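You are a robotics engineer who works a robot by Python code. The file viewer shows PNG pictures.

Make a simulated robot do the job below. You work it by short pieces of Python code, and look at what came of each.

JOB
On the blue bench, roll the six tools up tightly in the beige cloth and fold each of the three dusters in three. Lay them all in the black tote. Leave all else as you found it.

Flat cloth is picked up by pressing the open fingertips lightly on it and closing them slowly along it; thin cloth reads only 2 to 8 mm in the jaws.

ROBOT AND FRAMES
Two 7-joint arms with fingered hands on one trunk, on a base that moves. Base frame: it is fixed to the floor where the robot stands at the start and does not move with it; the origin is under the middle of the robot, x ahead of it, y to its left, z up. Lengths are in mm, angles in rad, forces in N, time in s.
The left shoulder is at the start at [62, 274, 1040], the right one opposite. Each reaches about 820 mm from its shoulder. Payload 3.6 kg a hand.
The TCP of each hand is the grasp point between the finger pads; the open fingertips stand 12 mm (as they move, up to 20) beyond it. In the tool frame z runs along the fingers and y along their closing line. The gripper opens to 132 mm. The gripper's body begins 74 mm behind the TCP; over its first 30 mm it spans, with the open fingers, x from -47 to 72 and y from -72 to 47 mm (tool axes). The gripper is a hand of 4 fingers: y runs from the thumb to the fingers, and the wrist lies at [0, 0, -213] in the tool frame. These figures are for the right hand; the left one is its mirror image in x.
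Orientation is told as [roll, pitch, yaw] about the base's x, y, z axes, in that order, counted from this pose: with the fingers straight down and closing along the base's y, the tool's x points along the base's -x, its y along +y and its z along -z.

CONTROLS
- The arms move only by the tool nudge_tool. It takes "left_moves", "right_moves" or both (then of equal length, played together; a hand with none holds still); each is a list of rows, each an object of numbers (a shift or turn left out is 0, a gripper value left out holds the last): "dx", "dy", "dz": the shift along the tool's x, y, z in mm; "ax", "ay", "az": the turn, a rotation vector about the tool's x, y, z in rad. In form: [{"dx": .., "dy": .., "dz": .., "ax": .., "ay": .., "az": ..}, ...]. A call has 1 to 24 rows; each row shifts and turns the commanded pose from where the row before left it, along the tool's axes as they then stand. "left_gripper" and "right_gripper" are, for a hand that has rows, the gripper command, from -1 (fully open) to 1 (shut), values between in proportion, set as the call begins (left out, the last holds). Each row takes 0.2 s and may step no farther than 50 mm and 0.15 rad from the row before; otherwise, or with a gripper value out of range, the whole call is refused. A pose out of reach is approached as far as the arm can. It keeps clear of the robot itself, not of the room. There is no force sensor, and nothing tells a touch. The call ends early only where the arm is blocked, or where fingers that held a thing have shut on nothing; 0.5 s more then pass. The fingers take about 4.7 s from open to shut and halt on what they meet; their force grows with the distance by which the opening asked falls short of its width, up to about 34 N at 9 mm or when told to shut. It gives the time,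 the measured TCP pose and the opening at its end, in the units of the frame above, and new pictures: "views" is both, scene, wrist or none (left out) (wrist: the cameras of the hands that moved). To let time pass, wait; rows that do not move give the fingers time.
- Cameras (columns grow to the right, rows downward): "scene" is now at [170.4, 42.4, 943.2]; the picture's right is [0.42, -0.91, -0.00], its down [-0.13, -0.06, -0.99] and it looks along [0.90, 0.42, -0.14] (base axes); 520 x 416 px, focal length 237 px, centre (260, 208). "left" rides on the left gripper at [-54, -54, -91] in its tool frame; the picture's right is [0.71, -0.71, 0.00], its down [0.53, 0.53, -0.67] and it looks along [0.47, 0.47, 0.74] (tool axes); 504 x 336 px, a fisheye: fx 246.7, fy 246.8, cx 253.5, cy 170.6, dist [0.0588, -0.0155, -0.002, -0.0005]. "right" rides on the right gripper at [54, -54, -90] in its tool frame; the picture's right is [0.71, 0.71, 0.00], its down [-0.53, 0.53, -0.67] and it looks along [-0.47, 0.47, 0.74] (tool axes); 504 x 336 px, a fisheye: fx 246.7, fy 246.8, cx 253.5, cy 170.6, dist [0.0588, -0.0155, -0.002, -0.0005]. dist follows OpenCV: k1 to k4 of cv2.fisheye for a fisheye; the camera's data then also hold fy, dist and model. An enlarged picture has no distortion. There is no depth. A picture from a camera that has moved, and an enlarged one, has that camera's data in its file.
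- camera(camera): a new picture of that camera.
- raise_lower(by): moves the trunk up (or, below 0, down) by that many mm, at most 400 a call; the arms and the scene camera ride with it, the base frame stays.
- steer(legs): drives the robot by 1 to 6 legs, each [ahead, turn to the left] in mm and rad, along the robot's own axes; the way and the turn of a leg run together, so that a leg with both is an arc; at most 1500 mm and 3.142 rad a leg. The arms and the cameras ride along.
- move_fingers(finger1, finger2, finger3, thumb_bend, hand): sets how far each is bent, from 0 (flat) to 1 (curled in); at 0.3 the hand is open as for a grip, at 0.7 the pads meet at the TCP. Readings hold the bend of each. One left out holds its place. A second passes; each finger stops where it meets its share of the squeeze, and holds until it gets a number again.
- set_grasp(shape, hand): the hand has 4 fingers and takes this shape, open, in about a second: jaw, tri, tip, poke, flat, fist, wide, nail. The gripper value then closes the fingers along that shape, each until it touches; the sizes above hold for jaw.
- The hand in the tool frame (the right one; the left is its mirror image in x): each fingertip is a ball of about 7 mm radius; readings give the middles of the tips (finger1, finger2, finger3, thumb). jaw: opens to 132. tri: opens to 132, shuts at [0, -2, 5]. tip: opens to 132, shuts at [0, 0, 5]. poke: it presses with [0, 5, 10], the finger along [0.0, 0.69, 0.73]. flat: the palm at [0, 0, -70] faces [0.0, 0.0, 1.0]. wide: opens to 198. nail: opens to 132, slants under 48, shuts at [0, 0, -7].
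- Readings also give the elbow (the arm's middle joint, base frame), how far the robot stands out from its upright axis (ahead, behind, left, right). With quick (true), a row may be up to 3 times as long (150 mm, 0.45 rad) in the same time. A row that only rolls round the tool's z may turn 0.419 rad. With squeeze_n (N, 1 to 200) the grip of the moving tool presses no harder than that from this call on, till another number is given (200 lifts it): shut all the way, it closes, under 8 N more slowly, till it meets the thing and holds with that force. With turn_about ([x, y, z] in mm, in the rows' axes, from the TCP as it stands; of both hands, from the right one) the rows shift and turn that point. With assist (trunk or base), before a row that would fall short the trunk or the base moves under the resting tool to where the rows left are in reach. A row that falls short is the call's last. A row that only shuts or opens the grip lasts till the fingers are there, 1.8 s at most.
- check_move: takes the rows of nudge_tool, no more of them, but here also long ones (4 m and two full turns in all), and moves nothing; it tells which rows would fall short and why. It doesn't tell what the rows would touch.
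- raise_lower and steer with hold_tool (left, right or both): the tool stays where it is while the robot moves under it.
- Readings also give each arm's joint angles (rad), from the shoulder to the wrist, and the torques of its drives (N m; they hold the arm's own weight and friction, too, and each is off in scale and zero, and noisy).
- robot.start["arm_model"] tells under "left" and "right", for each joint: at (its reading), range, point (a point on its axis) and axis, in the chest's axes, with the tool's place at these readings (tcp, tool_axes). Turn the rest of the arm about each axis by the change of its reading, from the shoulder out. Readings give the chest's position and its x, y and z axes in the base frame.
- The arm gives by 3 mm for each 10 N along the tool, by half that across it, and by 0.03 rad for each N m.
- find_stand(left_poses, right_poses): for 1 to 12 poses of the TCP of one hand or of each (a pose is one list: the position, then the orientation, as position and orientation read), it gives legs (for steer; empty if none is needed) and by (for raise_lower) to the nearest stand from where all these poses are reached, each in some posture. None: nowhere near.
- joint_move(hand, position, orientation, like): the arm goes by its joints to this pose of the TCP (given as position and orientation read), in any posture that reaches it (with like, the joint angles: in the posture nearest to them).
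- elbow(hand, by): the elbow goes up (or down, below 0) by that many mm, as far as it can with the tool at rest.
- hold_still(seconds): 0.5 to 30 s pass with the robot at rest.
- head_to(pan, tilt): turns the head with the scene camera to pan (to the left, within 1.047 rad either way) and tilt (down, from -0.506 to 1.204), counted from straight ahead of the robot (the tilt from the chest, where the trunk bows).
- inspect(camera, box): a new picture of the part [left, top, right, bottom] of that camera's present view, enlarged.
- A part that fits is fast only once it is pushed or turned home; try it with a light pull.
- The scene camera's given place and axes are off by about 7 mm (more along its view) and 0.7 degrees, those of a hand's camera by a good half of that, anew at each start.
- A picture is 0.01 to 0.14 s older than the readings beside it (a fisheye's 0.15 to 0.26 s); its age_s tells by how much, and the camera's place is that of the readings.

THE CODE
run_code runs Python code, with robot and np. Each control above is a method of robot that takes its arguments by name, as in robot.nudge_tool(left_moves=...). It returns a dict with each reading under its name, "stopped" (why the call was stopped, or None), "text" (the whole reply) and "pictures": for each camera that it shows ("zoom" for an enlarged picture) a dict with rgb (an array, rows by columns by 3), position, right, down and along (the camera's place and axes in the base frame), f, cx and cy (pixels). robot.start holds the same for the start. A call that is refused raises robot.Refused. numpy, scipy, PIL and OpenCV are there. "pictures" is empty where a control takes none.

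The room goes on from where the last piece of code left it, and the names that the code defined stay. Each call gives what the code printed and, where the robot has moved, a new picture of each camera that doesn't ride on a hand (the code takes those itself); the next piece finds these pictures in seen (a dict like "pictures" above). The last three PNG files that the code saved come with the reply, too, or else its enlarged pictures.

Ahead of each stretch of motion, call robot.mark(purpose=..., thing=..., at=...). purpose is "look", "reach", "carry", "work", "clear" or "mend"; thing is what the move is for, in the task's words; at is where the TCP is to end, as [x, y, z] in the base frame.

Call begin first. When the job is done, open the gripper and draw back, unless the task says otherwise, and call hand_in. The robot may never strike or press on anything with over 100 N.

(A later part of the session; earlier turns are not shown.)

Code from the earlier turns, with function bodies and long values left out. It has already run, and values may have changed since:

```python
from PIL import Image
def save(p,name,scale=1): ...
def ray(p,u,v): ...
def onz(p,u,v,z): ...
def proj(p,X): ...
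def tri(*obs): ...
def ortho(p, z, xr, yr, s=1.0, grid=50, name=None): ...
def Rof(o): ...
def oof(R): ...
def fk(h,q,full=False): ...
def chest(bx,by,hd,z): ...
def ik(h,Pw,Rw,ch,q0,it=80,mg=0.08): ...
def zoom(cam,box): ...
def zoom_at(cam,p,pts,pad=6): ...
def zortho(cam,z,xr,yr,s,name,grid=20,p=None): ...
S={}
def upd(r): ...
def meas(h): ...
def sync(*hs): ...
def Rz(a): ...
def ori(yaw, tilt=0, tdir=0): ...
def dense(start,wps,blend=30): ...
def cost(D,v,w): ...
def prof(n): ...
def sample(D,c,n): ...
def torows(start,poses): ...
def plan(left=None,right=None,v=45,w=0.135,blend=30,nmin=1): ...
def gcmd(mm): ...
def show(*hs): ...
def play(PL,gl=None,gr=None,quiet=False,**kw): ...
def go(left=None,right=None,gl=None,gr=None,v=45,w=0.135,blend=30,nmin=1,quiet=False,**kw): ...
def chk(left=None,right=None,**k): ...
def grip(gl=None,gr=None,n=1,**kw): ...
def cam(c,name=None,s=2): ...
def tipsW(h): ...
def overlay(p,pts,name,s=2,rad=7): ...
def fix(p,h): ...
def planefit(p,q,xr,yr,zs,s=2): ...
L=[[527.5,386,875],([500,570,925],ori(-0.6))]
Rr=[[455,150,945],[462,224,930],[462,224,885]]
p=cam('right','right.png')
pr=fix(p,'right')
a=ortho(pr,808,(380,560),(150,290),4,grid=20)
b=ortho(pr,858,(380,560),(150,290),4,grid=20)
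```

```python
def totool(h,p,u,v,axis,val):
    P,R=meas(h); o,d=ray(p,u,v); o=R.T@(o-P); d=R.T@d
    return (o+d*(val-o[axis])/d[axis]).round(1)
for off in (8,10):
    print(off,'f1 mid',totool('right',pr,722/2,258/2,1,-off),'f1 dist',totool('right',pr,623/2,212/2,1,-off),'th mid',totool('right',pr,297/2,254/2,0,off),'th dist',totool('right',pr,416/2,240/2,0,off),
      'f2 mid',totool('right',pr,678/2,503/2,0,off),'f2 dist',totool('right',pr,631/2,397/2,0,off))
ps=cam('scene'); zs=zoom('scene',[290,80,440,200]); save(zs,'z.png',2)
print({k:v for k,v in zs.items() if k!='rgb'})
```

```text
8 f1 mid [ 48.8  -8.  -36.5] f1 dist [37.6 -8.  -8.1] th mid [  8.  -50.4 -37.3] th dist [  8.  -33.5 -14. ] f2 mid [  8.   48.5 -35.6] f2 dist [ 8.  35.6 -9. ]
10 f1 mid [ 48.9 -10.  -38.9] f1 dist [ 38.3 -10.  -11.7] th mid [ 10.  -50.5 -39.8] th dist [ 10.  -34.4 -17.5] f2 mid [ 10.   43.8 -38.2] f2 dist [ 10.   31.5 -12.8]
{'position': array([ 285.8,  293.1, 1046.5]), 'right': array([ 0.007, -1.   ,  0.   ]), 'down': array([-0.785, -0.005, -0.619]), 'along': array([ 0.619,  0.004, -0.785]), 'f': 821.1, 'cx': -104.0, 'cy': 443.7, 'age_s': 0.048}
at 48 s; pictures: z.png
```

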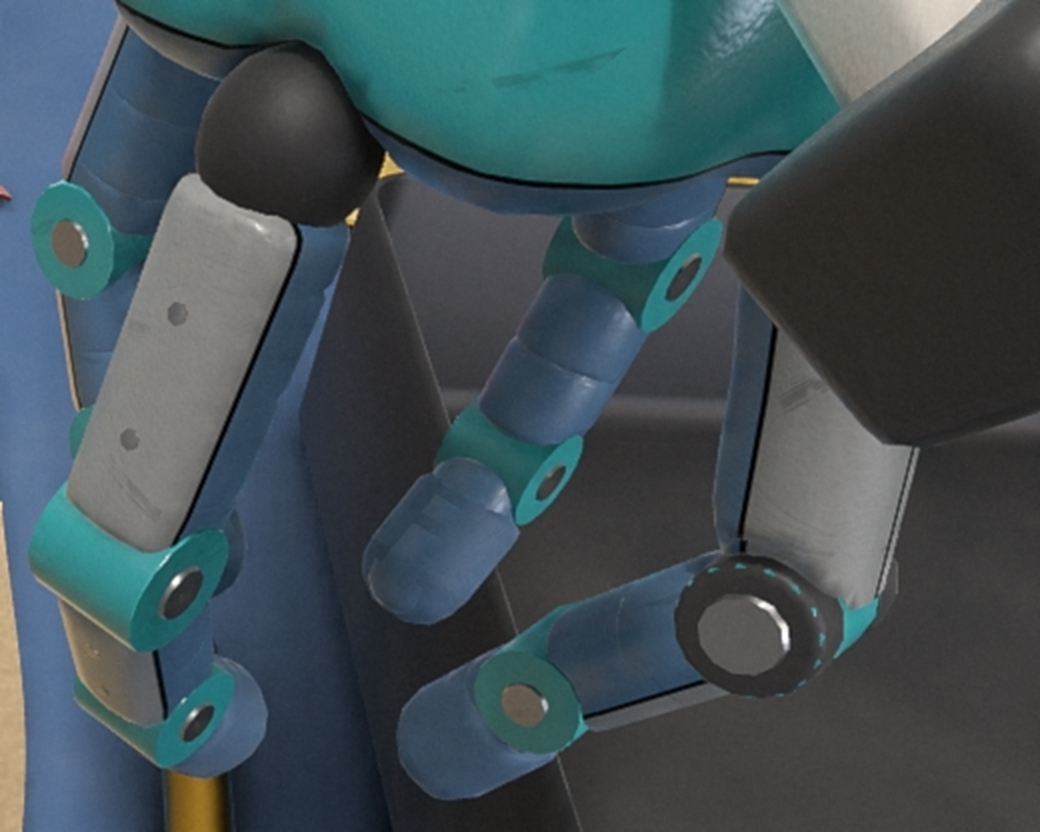

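```python
robot.mark(purpose="reach", thing="gold tool", at=[437,226,818])
Rg=ori(-0.868,0.225,-1.655)
go(right=[([437,227,862],Rg),[437,226,819]],v=16,blend=12)
p=cam('right','right.png')
ps=cam('scene'); zs=zoom('scene',[270,150,420,300]); save(zs,'z.png',2)
```

```text
right [436.4 226.  819.8] err [-0.6  0.   0.8] ori [-0.162, -0.161, -0.855] w 31.0 q [ 1.17  0.47 -1.5   1.96  1.22 -1.63  1.2 ]
at 50 s; pictures: scene, right.png, z.png
```

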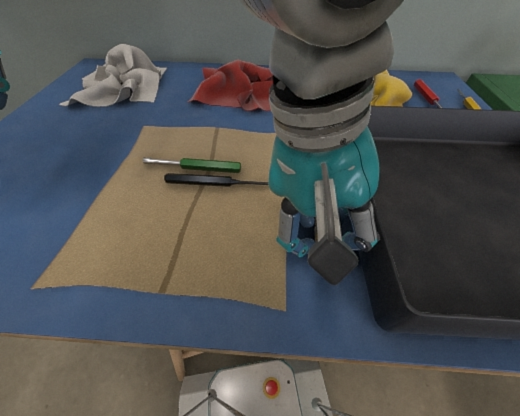

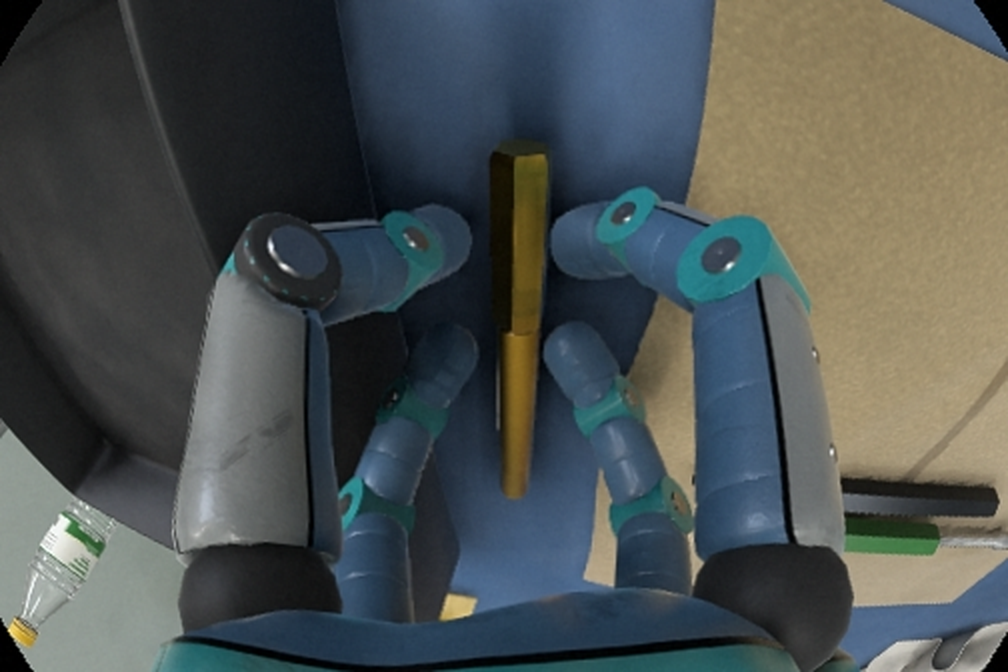

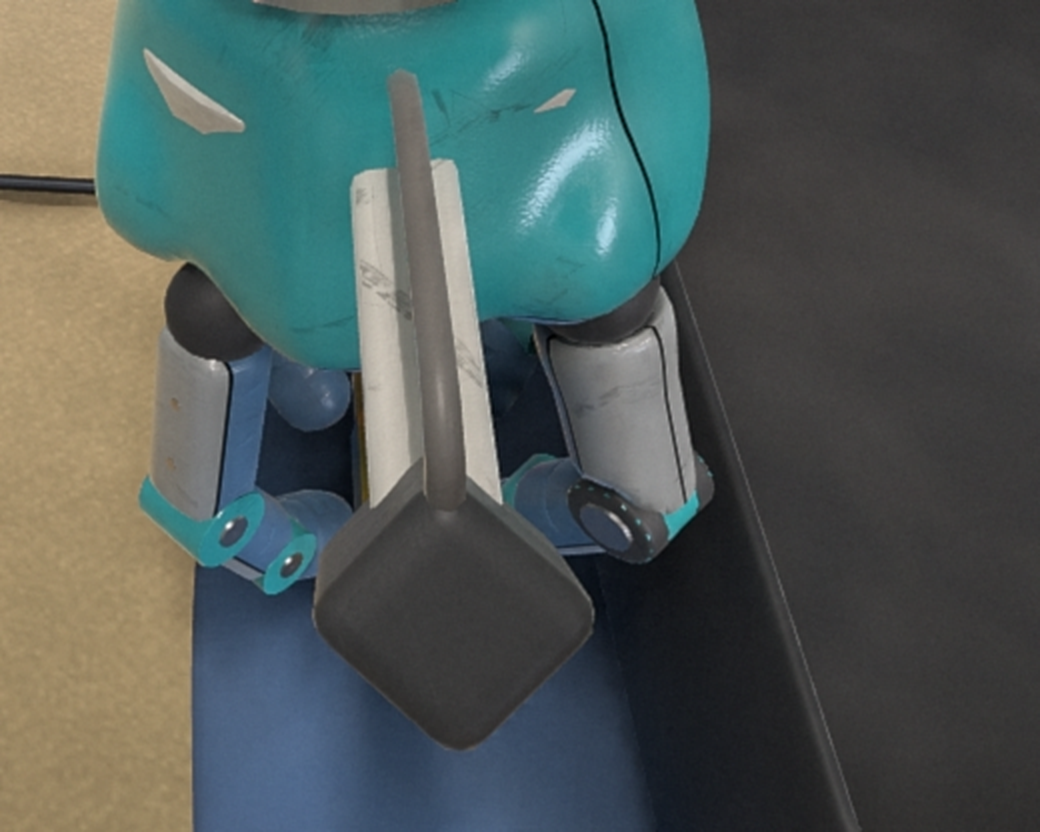

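```python
Rg2=ori(-0.868,0.06,-1.655)
go(right=[([437.5,232,813],Rg2)],v=4)
p=cam('right','right0.png')
grip(gr=0,n=3,squeeze_n=25)
print(S['right_fingertips'])
robot.mark(purpose="carry", thing="gold tool", at=[541,350,832])
go(right=[[437.5,240,835]],v=12)
print(S['right_fingertips'])
p=cam('right','right.png')
```

```text
right [436.8 231.9 814.1] err [-0.7 -0.1  1.1] ori [-0.044, -0.044, -0.866] w 31.0 q [ 1.12  0.56 -1.48  2.04  1.12 -1.5   1.18]
right [436.9 231.7 813.9] err [-0.6 -0.3  0.9] ori [-0.045, -0.044, -0.866] w 14.2 q [ 1.12  0.56 -1.48  2.04  1.12 -1.5   1.18]
[[14.6, -0.3, 4.9], [-0.3, 14.7, 4.4], [-14.4, 0.5, 4.7], [-0.1, -12.0, 4.8]]
right [436.  239.8 835.8] err [-1.5 -0.2  0.8] ori [-0.045, -0.044, -0.866] w 14.0 q [ 1.15  0.55 -1.44  2.06  1.17 -1.54  1.2 ]
[[14.6, -0.3, 4.9], [-0.3, 14.7, 4.4], [-14.3, 0.1, 4.7], [0.3, -11.0, 3.9]]
at 54 s; pictures: scene, right0.png, right.png
```

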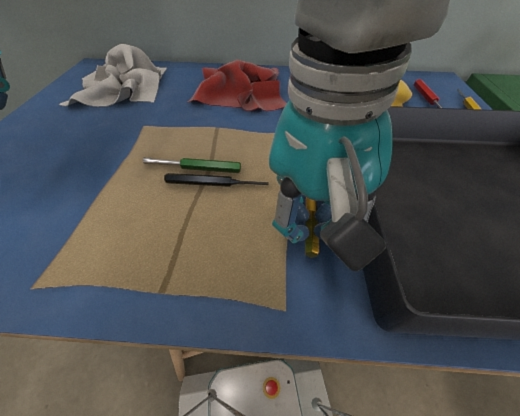

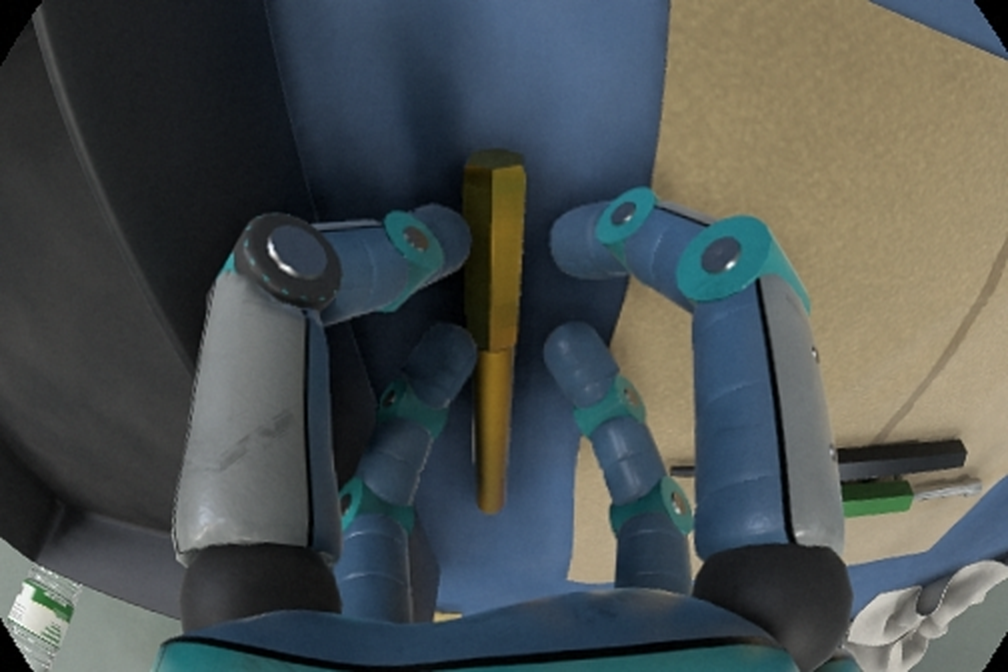

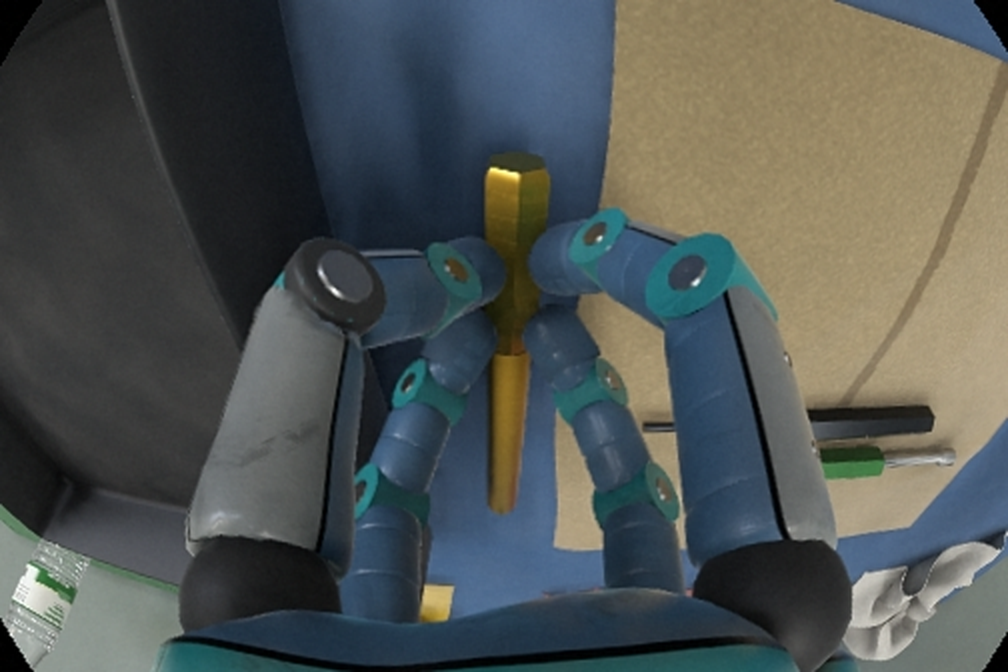

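```python
go(right=[([455,275,862],ori(-0.6)),([538,348,862],ori(0.70)),[538,348,840]],v=40,blend=20)
print(S['right_fingertips'])
p=cam('right','right.png'); pr=fix(p,'right')
a=ortho(pr,810,(490,590),(280,500),4,grid=10); b=ortho(pr,832,(490,590),(280,500),4,grid=10)
Image.fromarray(np.vstack([a,b])).save('o1.png')
p=cam('scene'); save(zoom_at('scene',p,[[500,481,790],[560,281,870]]),'z.png',2)
```

```text
right [536.5 348.1 840.7] err [-1.5  0.1  0.7] ori [-0.002, 0.002, 0.704] w 14.4 q [ 1.37  0.3  -1.48  1.47  1.38 -1.34 -0.67]
[[14.6, -0.3, 4.9], [-0.3, 14.7, 4.4], [-14.3, 0.1, 4.7], [0.3, -11.0, 3.9]]
at 57 s; pictures: scene, right.png, o1.png, z.png
```

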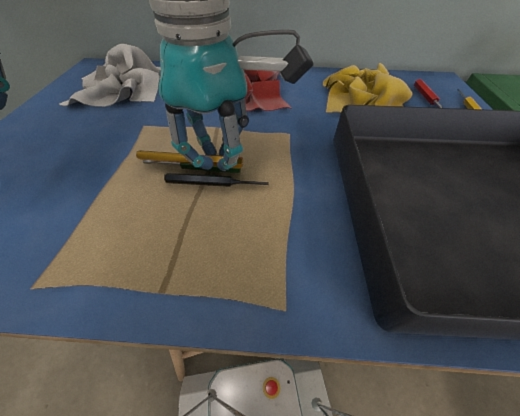

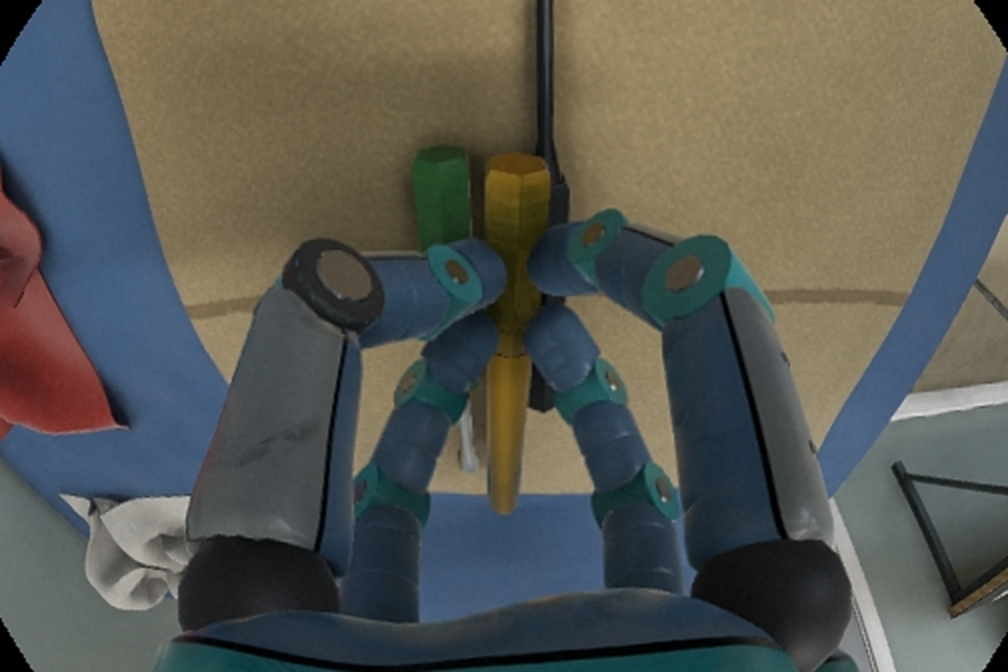

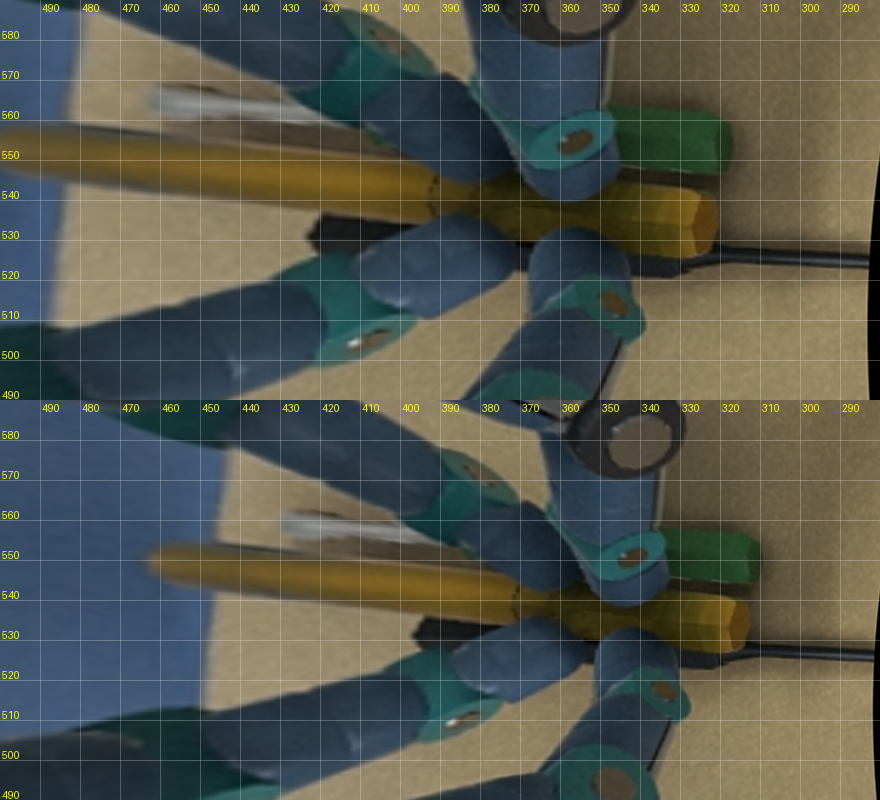

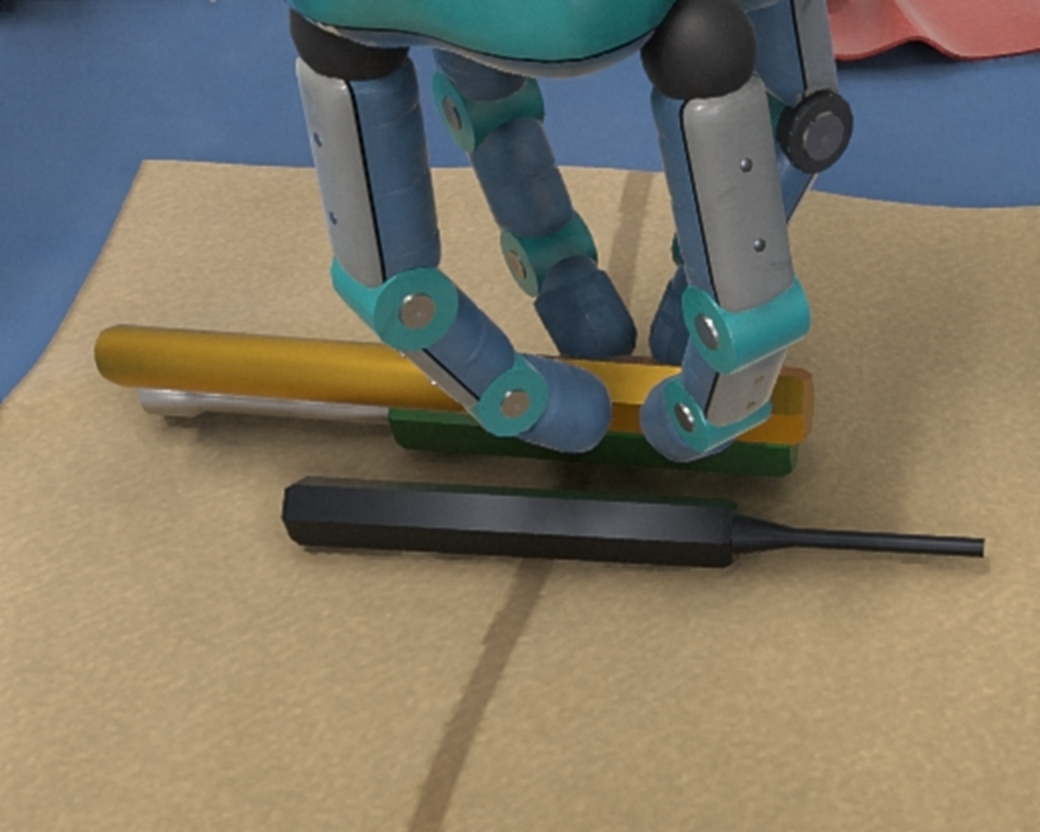

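```python
go(right=[([541.7,346,829],ori(0.738))],v=6)
robot.mark(purpose="clear", thing="gold tool", at=[541,346,870])
grip(gr=27)
p=cam('right','right0.png')
robot.mark(purpose="reach", thing="orange tool", at=[660,70,885])
Rr=[[541.7,346,895],([655,90,905],ori(0.742)),[660,70,885]]
chk(right=Rr)
go(right=Rr,gr=33,v=42)
p=cam('right','right.png'); pr=fix(p,'right')
a=ortho(pr,808,(600,720),(-30,150),4,grid=10); b=ortho(pr,857,(600,720),(-30,150),4,grid=10)
Image.fromarray(np.vstack([a,b])).save('o1.png')
zortho('scene',810,(480,600),(260,510),4,'o2.png')
```

```text
right [540.5 345.8 829.8] err [-1.2 -0.2  0.8] ori [0.002, 0.0, 0.735] w 14.4 q [ 1.35  0.3  -1.49  1.44  1.37 -1.31 -0.72]
right [540.9 346.1 829.6] err [-0.8  0.1  0.6] ori [0.004, -0.002, 0.737] w 28.6 q [ 1.35  0.3  -1.49  1.44  1.37 -1.31 -0.72]
10 every row is in reach
right fingertips at the last pose, as now bent (base frame): [[644.0, 55.0, 881.0], [645.0, 85.0, 881.0], [674.0, 83.0, 881.0], [673.0, 54.0, 881.0]]
right [659.1  68.9 885.5] err [-0.9 -1.1  0.5] ori [0.0, 0.004, 0.742] w 33.6 q [ 1.26  1.03 -1.41  1.62  1.52 -1.3  -1.31]
at 62 s; pictures: scene, right.png, o1.png, o2.png
```

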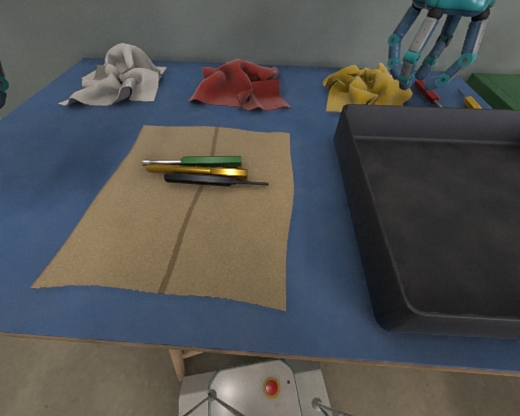

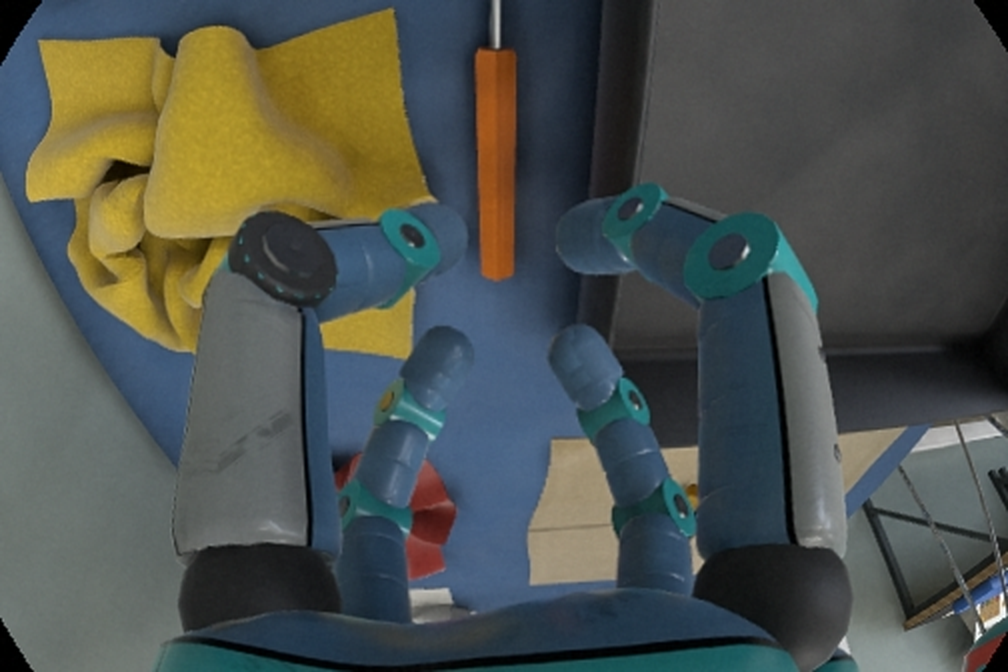

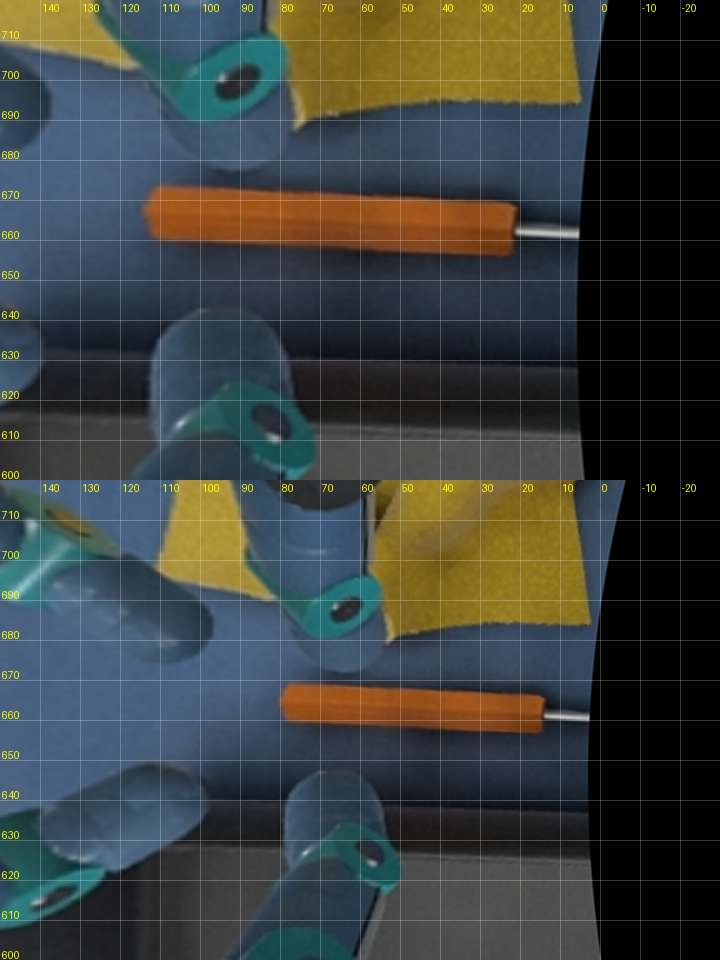

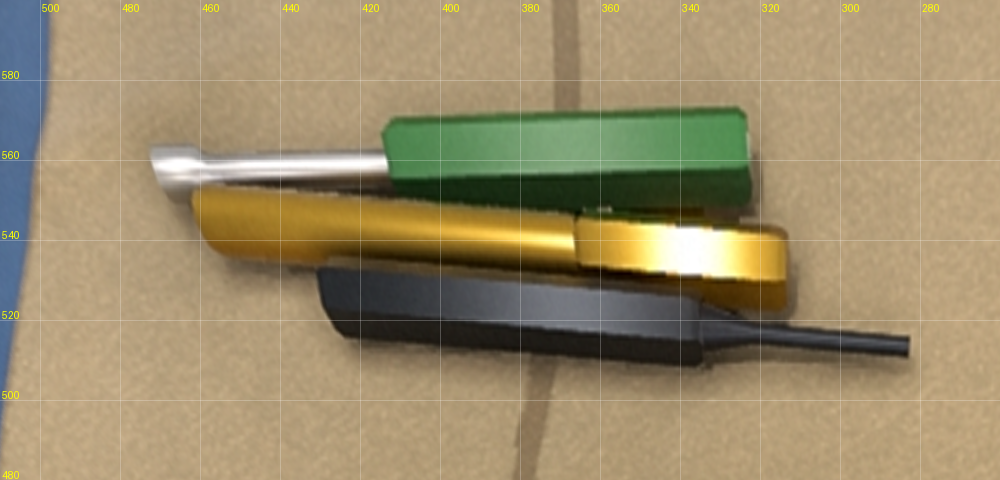

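```python
robot.mark(purpose="reach", thing="orange tool", at=[667,50,817])
ax=1.528
go(right=[([668.5,51,866],ori(0.743,0.29,ax+1.571)),[667,51,817]],v=16,blend=12,gr=30)
p=cam('right','right.png')
```

```text
right [665.8  50.3 817.9] err [-1.2 -0.7  0.9] ori [0.208, 0.204, 0.766] w 29.4 q [ 1.18  0.82 -1.43  1.12  1.74 -1.42 -1.68]
at 64 s; pictures: scene, right.png
```

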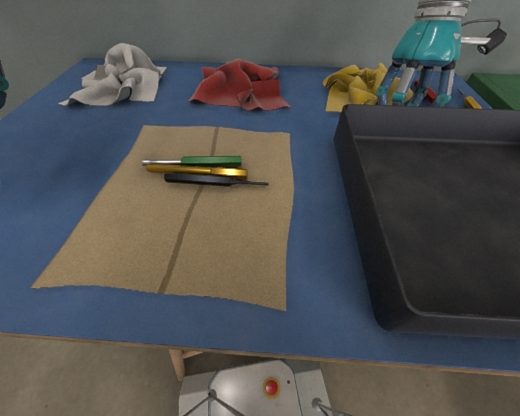

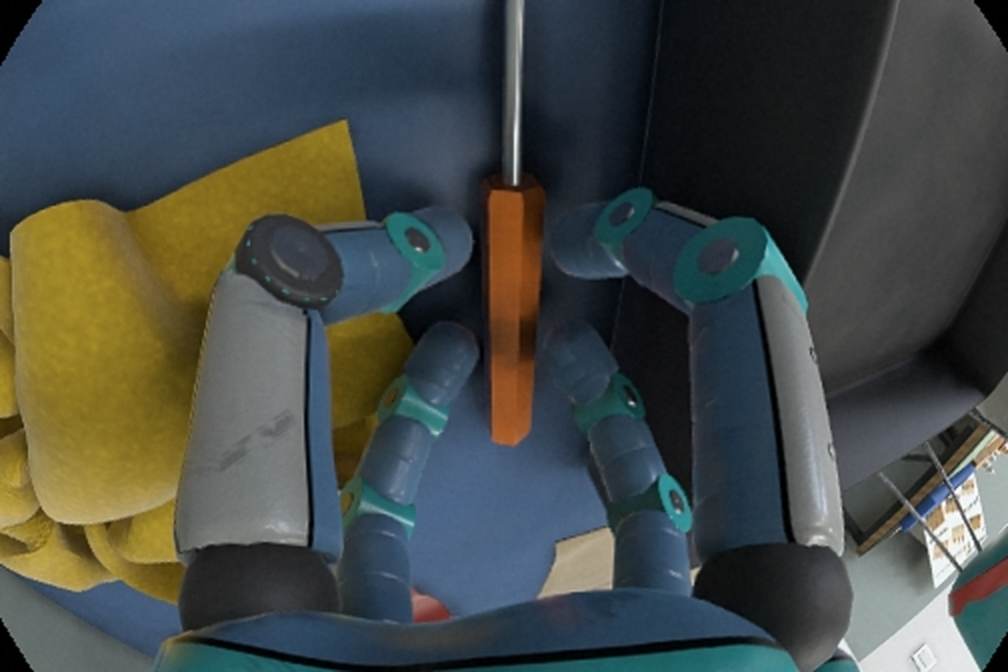

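```python
Rg2=ori(0.743,0.10,ax+1.571)
go(right=[([672,51,812],Rg2)],v=5,gr=25)
grip(gr=0,n=3,squeeze_n=20)
print(S['right_fingertips'])
robot.mark(purpose="carry", thing="orange tool", at=[533,360,835])
go(right=[[677,51,835],[677,51,890]],v=25,blend=10)
print(S['right_fingertips'])
p=cam('right','right.png')
```

```text
right [671.4  50.6 812.6] err [-0.6 -0.4  0.6] ori [0.075, 0.073, 0.745] w 24.4 q [ 1.16  0.91 -1.44  1.34  1.58 -1.25 -1.52]
right [671.   51.1 813.4] err [-1.   0.1  1.4] ori [0.075, 0.073, 0.745] w 16.6 q [ 1.17  0.91 -1.44  1.34  1.58 -1.25 -1.52]
[[16.2, 0.4, 4.4], [0.0, 15.1, 4.6], [-13.5, 0.2, 4.7], [-0.5, -13.2, 3.8]]
right [675.9  50.3 891.1] err [-1.1 -0.7  1.1] ori [0.07, 0.068, 0.742] w 16.6 q [ 1.28  1.01 -1.41  1.44  1.66 -1.36 -1.48]
[[13.8, -0.1, 4.7], [-0.6, 14.3, 4.9], [-13.1, 0.2, 4.6], [0.6, -12.6, 4.1]]
at 68 s; pictures: scene, right.png
```

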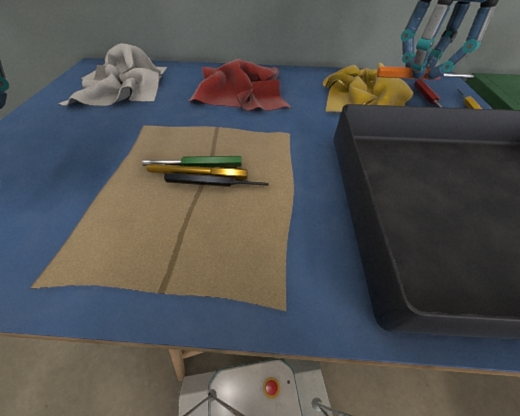

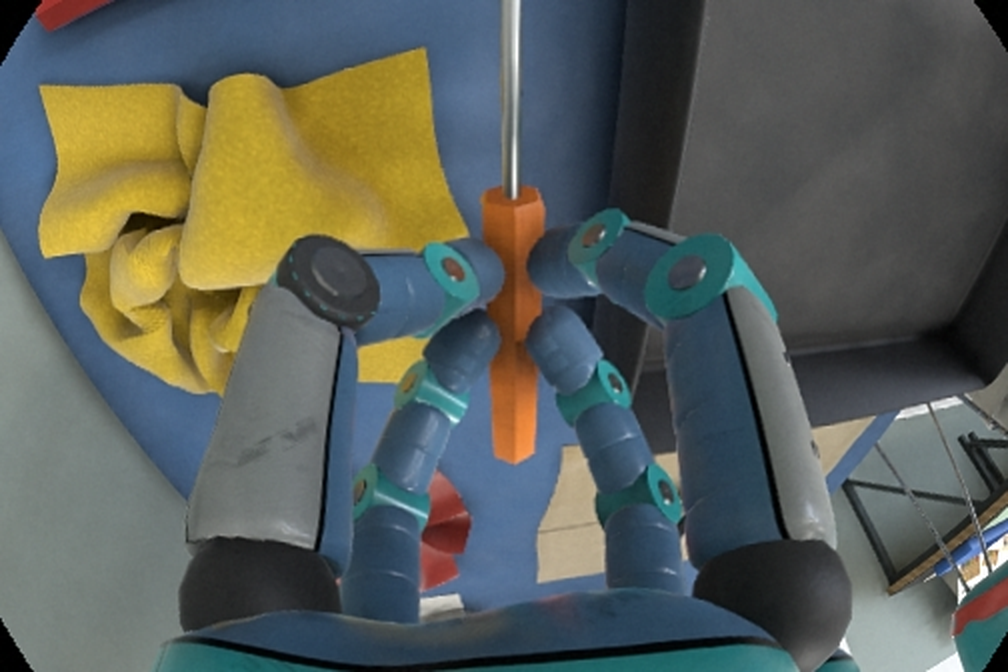

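```python
go(right=[[640,170,897],([535,361,880],ori(0.72)),[535,361,845]],v=42,blend=25)
p=cam('right','right.png'); pr=fix(p,'right')
a=ortho(pr,809,(490,590),(280,500),4,grid=10); b=ortho(pr,838,(490,590),(280,500),4,grid=10)
Image.fromarray(np.vstack([a,b])).save('o1.png')
p=cam('scene'); save(zoom_at('scene',p,[[500,481,790],[560,281,870]]),'z.png',2)
```

```text
right [534.1 360.6 846. ] err [-0.9 -0.4  1. ] ori [0.0, -0.005, 0.721] w 16.8 q [ 1.4   0.28 -1.5   1.44  1.41 -1.31 -0.68]
at 71 s; pictures: scene, right.png, o1.png, z.png
```

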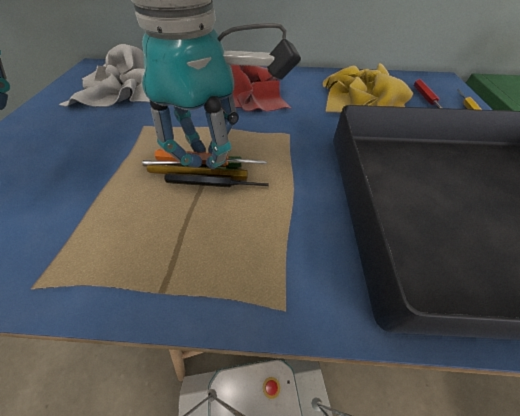

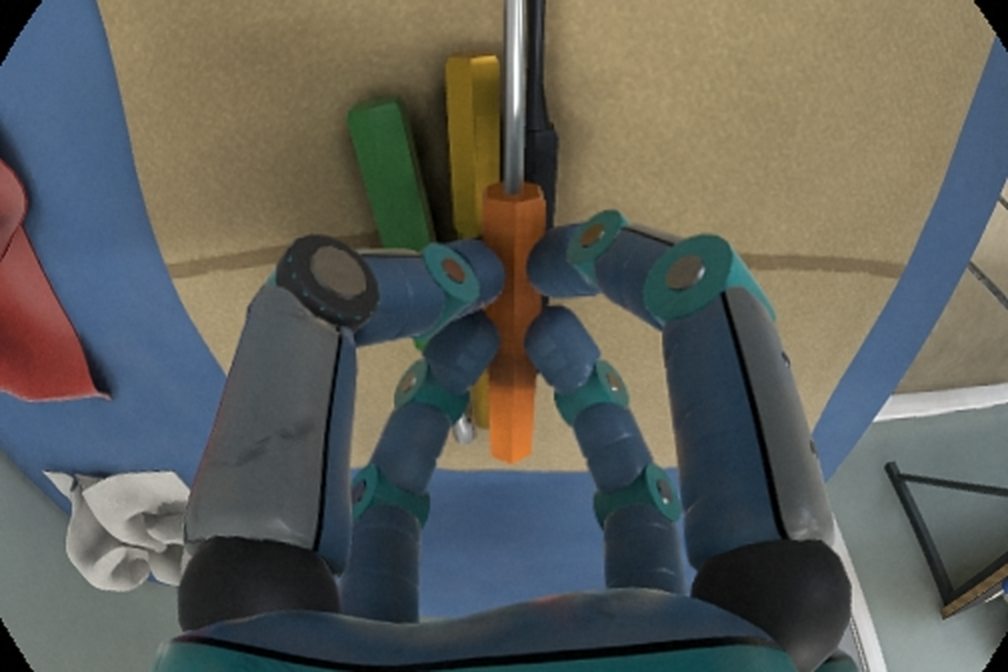

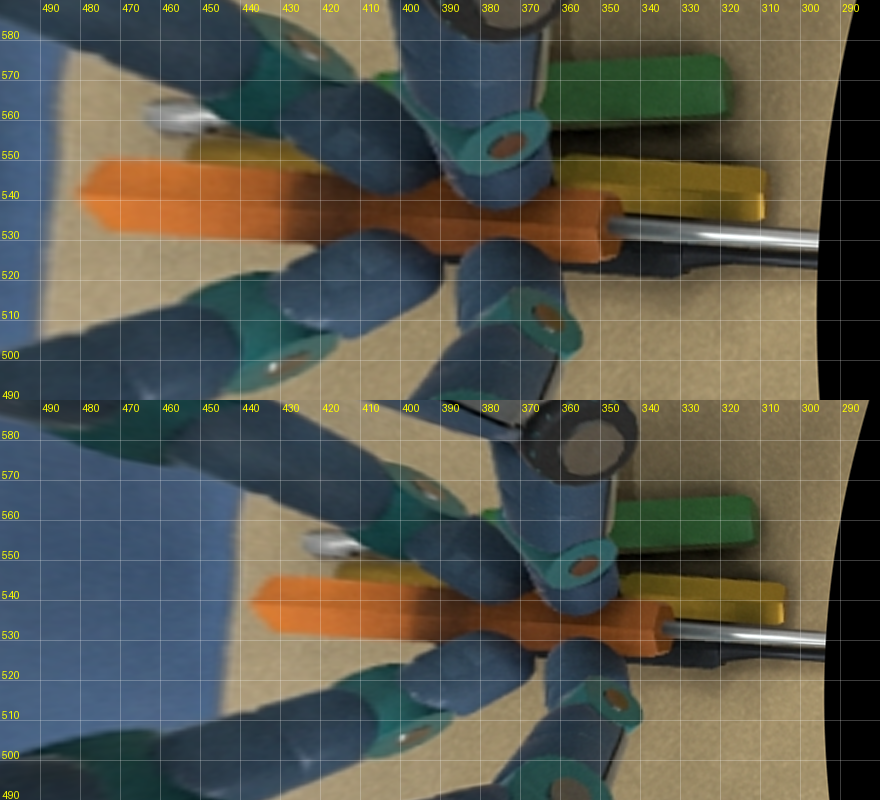

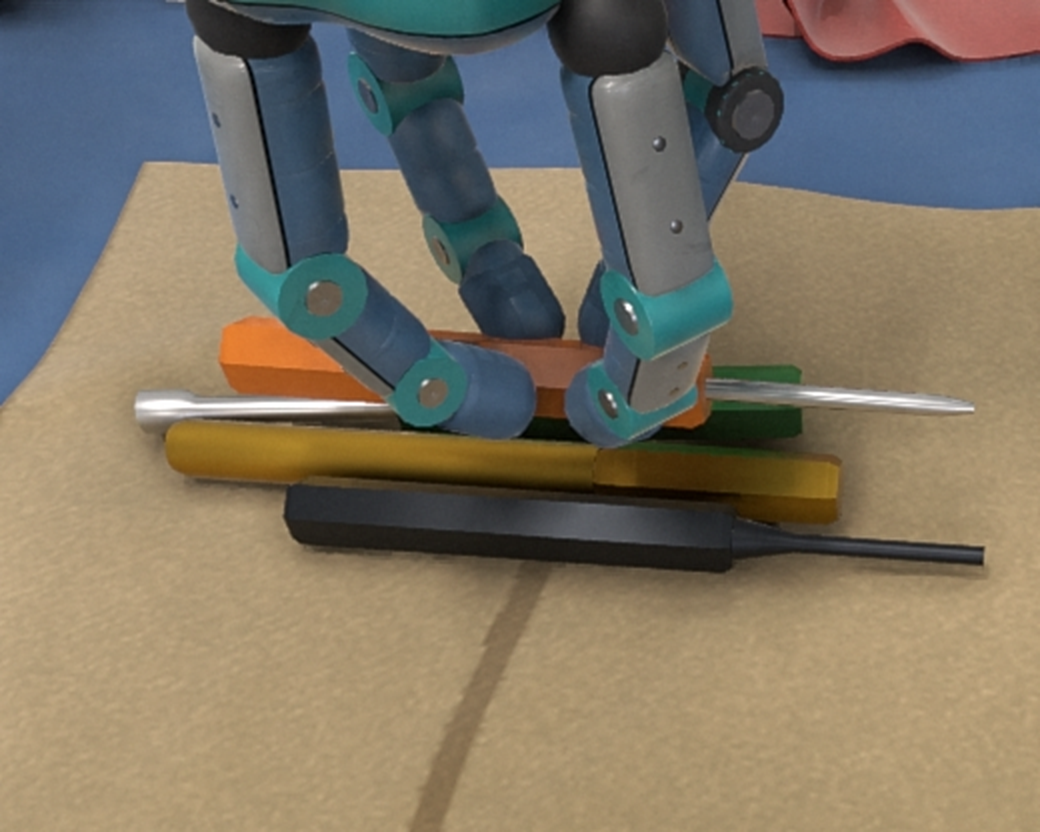

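```python
go(right=[[536,361,829]],v=7)
robot.mark(purpose="clear", thing="orange tool", at=[536,361,870])
grip(gr=28)
p=cam('right','right0.png')
robot.mark(purpose="reach", thing="red tool", at=[768,-47,880])
Rr=[[536,361,900],([700,60,925],ori(-0.3)),([768,-47,915],ori(-0.765)),[768,-47,880]]
chk(right=Rr)
go(right=Rr,gr=38,v=45)
p=cam('right','right.png'); pr=fix(p,'right')
a=ortho(pr,808,(670,850),(-150,20),4,grid=10,name='o1.png')
zortho('scene',810,(480,600),(260,510),4,'o2.png')
```

```text
right [534.7 360.8 829.7] err [-1.3 -0.2  0.7] ori [0.002, -0.002, 0.723] w 16.8 q [ 1.38  0.26 -1.52  1.41  1.39 -1.3  -0.69]
right [534.8 360.7 830. ] err [-1.2 -0.3  1. ] ori [0.0, -0.003, 0.723] w 28.0 q [ 1.38  0.26 -1.52  1.41  1.39 -1.3  -0.69]
16 every row is in reach
right fingertips at the last pose, as now bent (base frame): [[752.0, -34.0, 876.0], [781.0, -33.0, 876.0], [781.0, -61.0, 876.0], [753.0, -62.0, 876.0]]
right [766.6 -47.9 880.8] err [-1.4 -0.9  0.8] ori [0.0, 0.002, -0.765] w 39.8 q [ 1.25  0.94 -1.39  0.92  1.66 -1.32 -0.43]
at 77 s; pictures: scene, right.png, o1.png, o2.png
```

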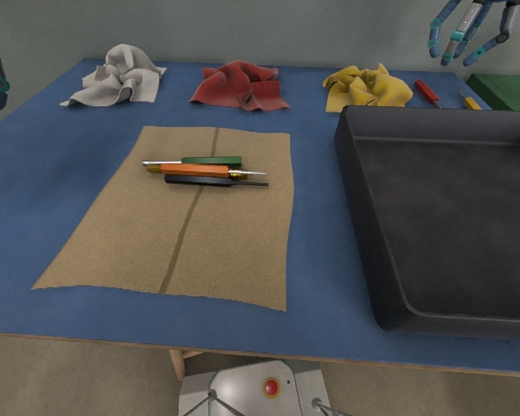

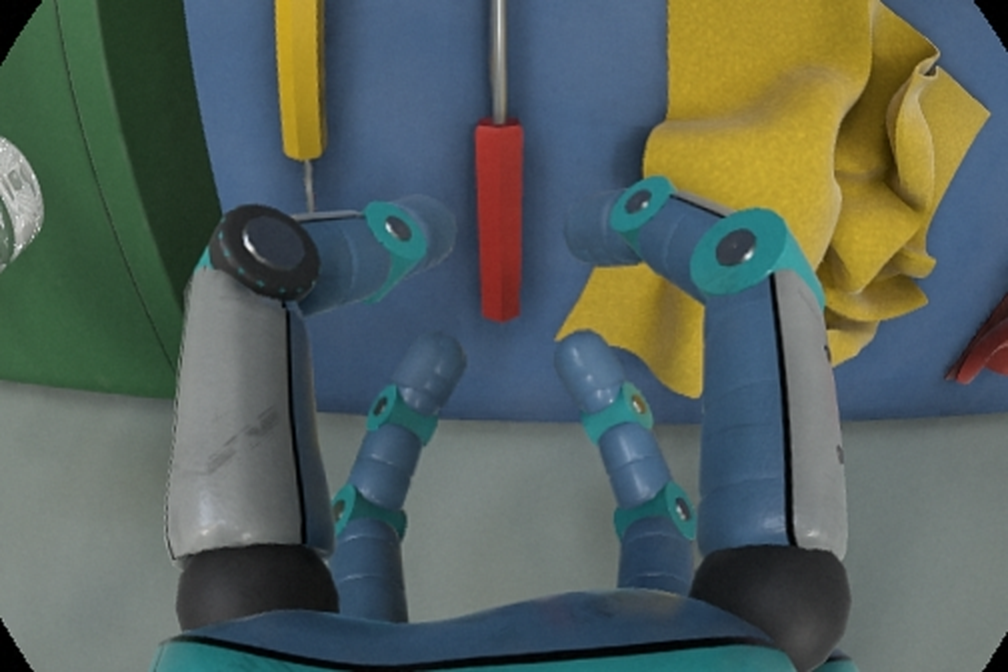

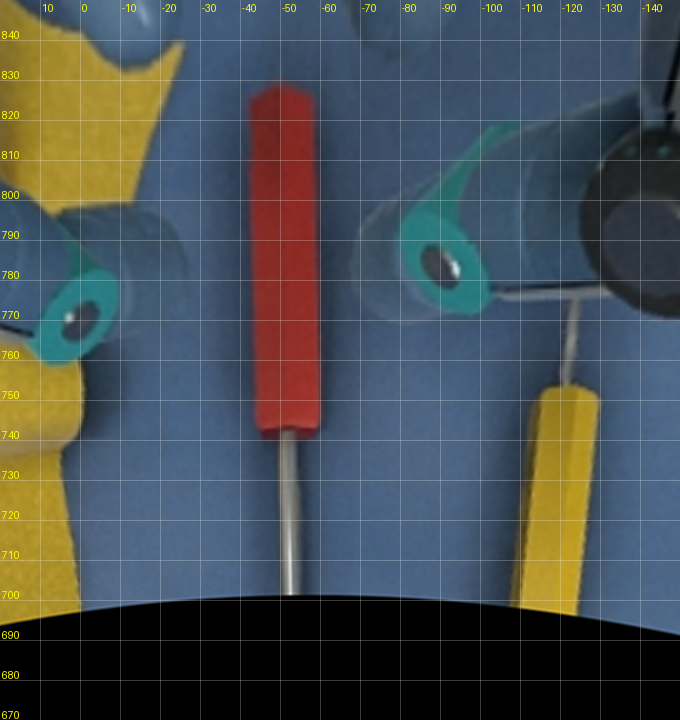

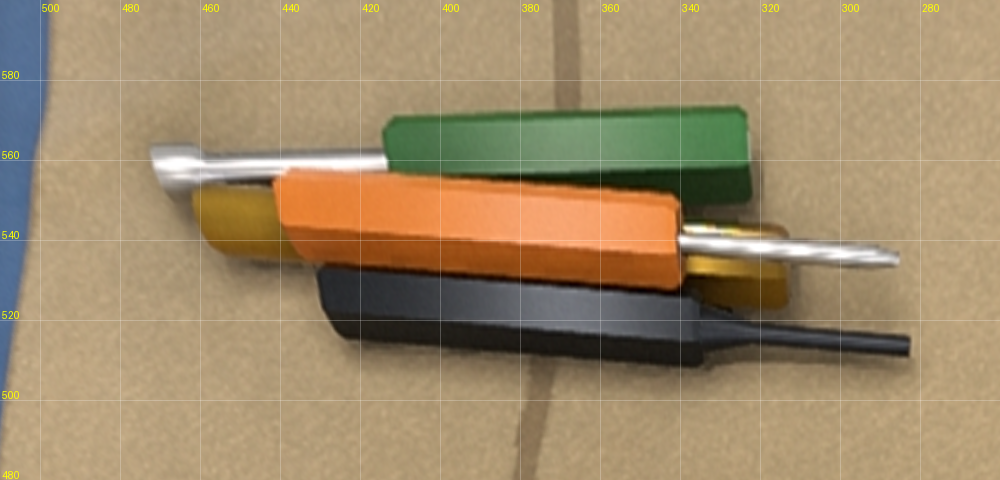

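```python
robot.mark(purpose="reach", thing="red tool and green tool", at=[769,-51,812])
L=[([607,358,885],ori(-0.86)),[607,358,817.5]]
Rr=[[769.5,-50.7,850],[769.5,-50.7,811.5]]
go(left=L,right=Rr,gr=36,v=35,blend=[25])
p=cam('right','right.png'); p=cam('left','left.png')
ortho(fix(p,'left'),812,(500,640),(280,480),4,grid=10,name='o1.png')
```

```text
left [606.8 359.  818.4] err [-0.2  1.   0.9] ori [0.0, 0.002, -0.857] w 29.2 q [ 1.34  0.21 -1.44  1.08 -1.74  1.31 -1.44]
right [768.5 -51.3 812.6] err [-1.  -0.6  1.1] ori [-0.002, 0.0, -0.763] w 35.6 q [ 1.15  0.81 -1.37  0.73  1.64 -1.23 -0.52]
at 79 s; pictures: scene, right.png, left.png, o1.png
```

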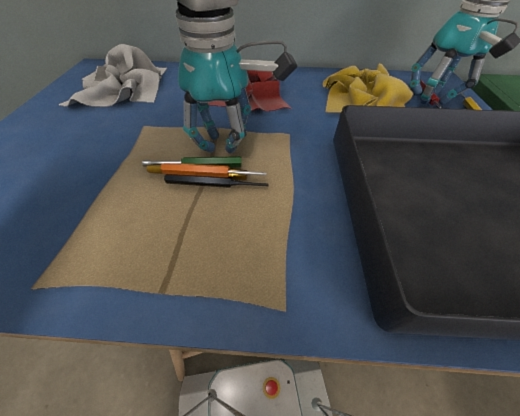

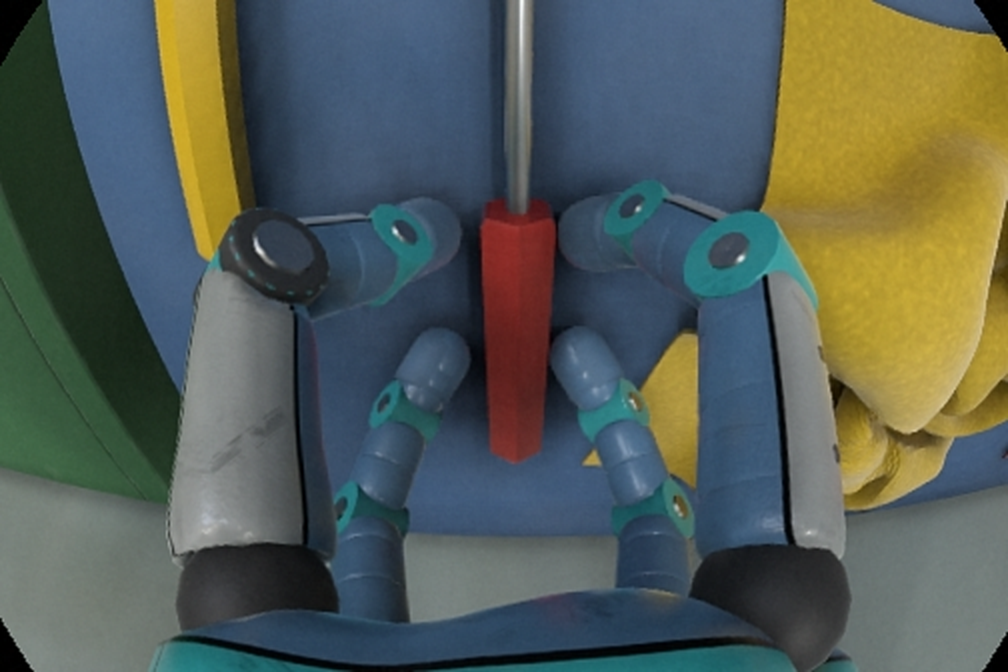

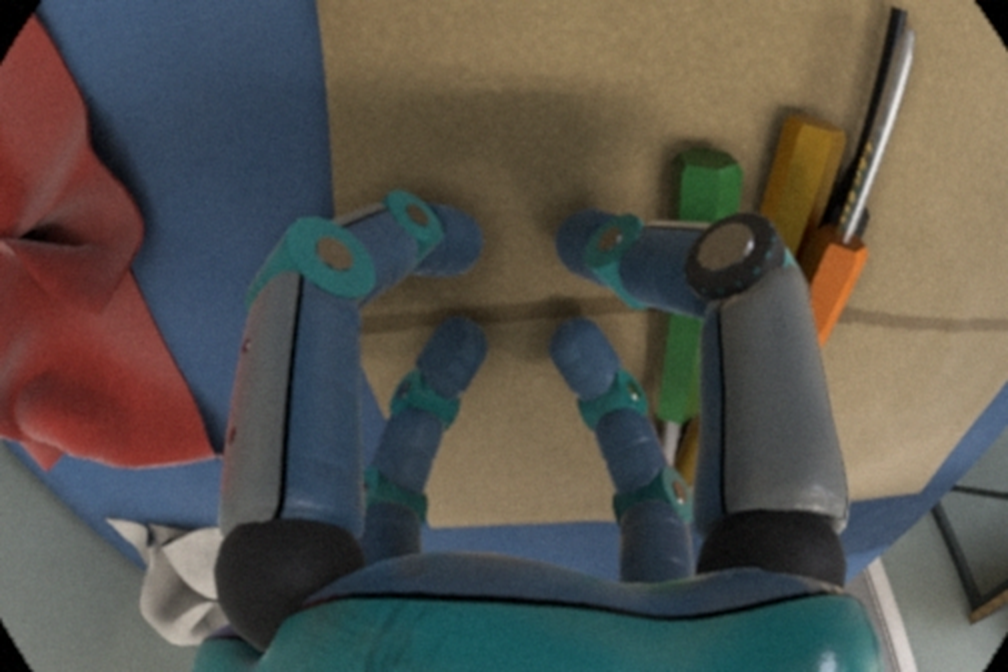

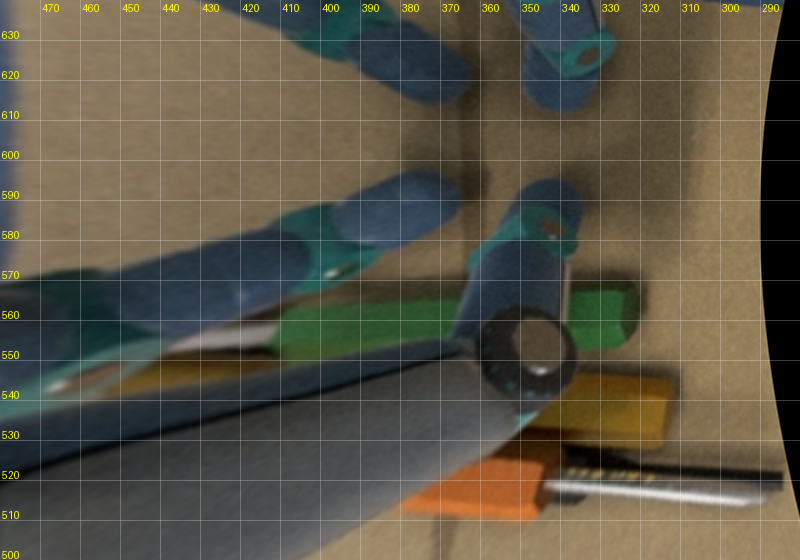

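```python
robot.mark(purpose="work", thing="green tool", at=[586,358,818])
go(left=[[586,359,817.5]],right=[[769.5,-49.5,811.5]],gr=0,v=5,nmin=8,squeeze_n=18)
print(S['right_fingertips'])
p=cam('left','left.png')
zortho('scene',810,(480,600),(260,510),4,'o2.png')
```

```text
left [585.7 359.6 819. ] err [-0.3  0.6  1.5] ori [0.002, 0.0, -0.857] w 29.2 q [ 1.32  0.26 -1.46  1.22 -1.76  1.31 -1.35]
right [768.5 -50.3 813.8] err [-1.  -0.8  2.3] ori [-0.002, 0.0, -0.763] w 26.4 q [ 1.15  0.81 -1.37  0.73  1.64 -1.23 -0.52]
[[14.7, 0.2, 3.1], [0.3, 14.9, 3.5], [-16.2, -0.1, 2.7], [0.1, -15.3, 2.4]]
at 81 s; pictures: scene, left.png, o2.png
```

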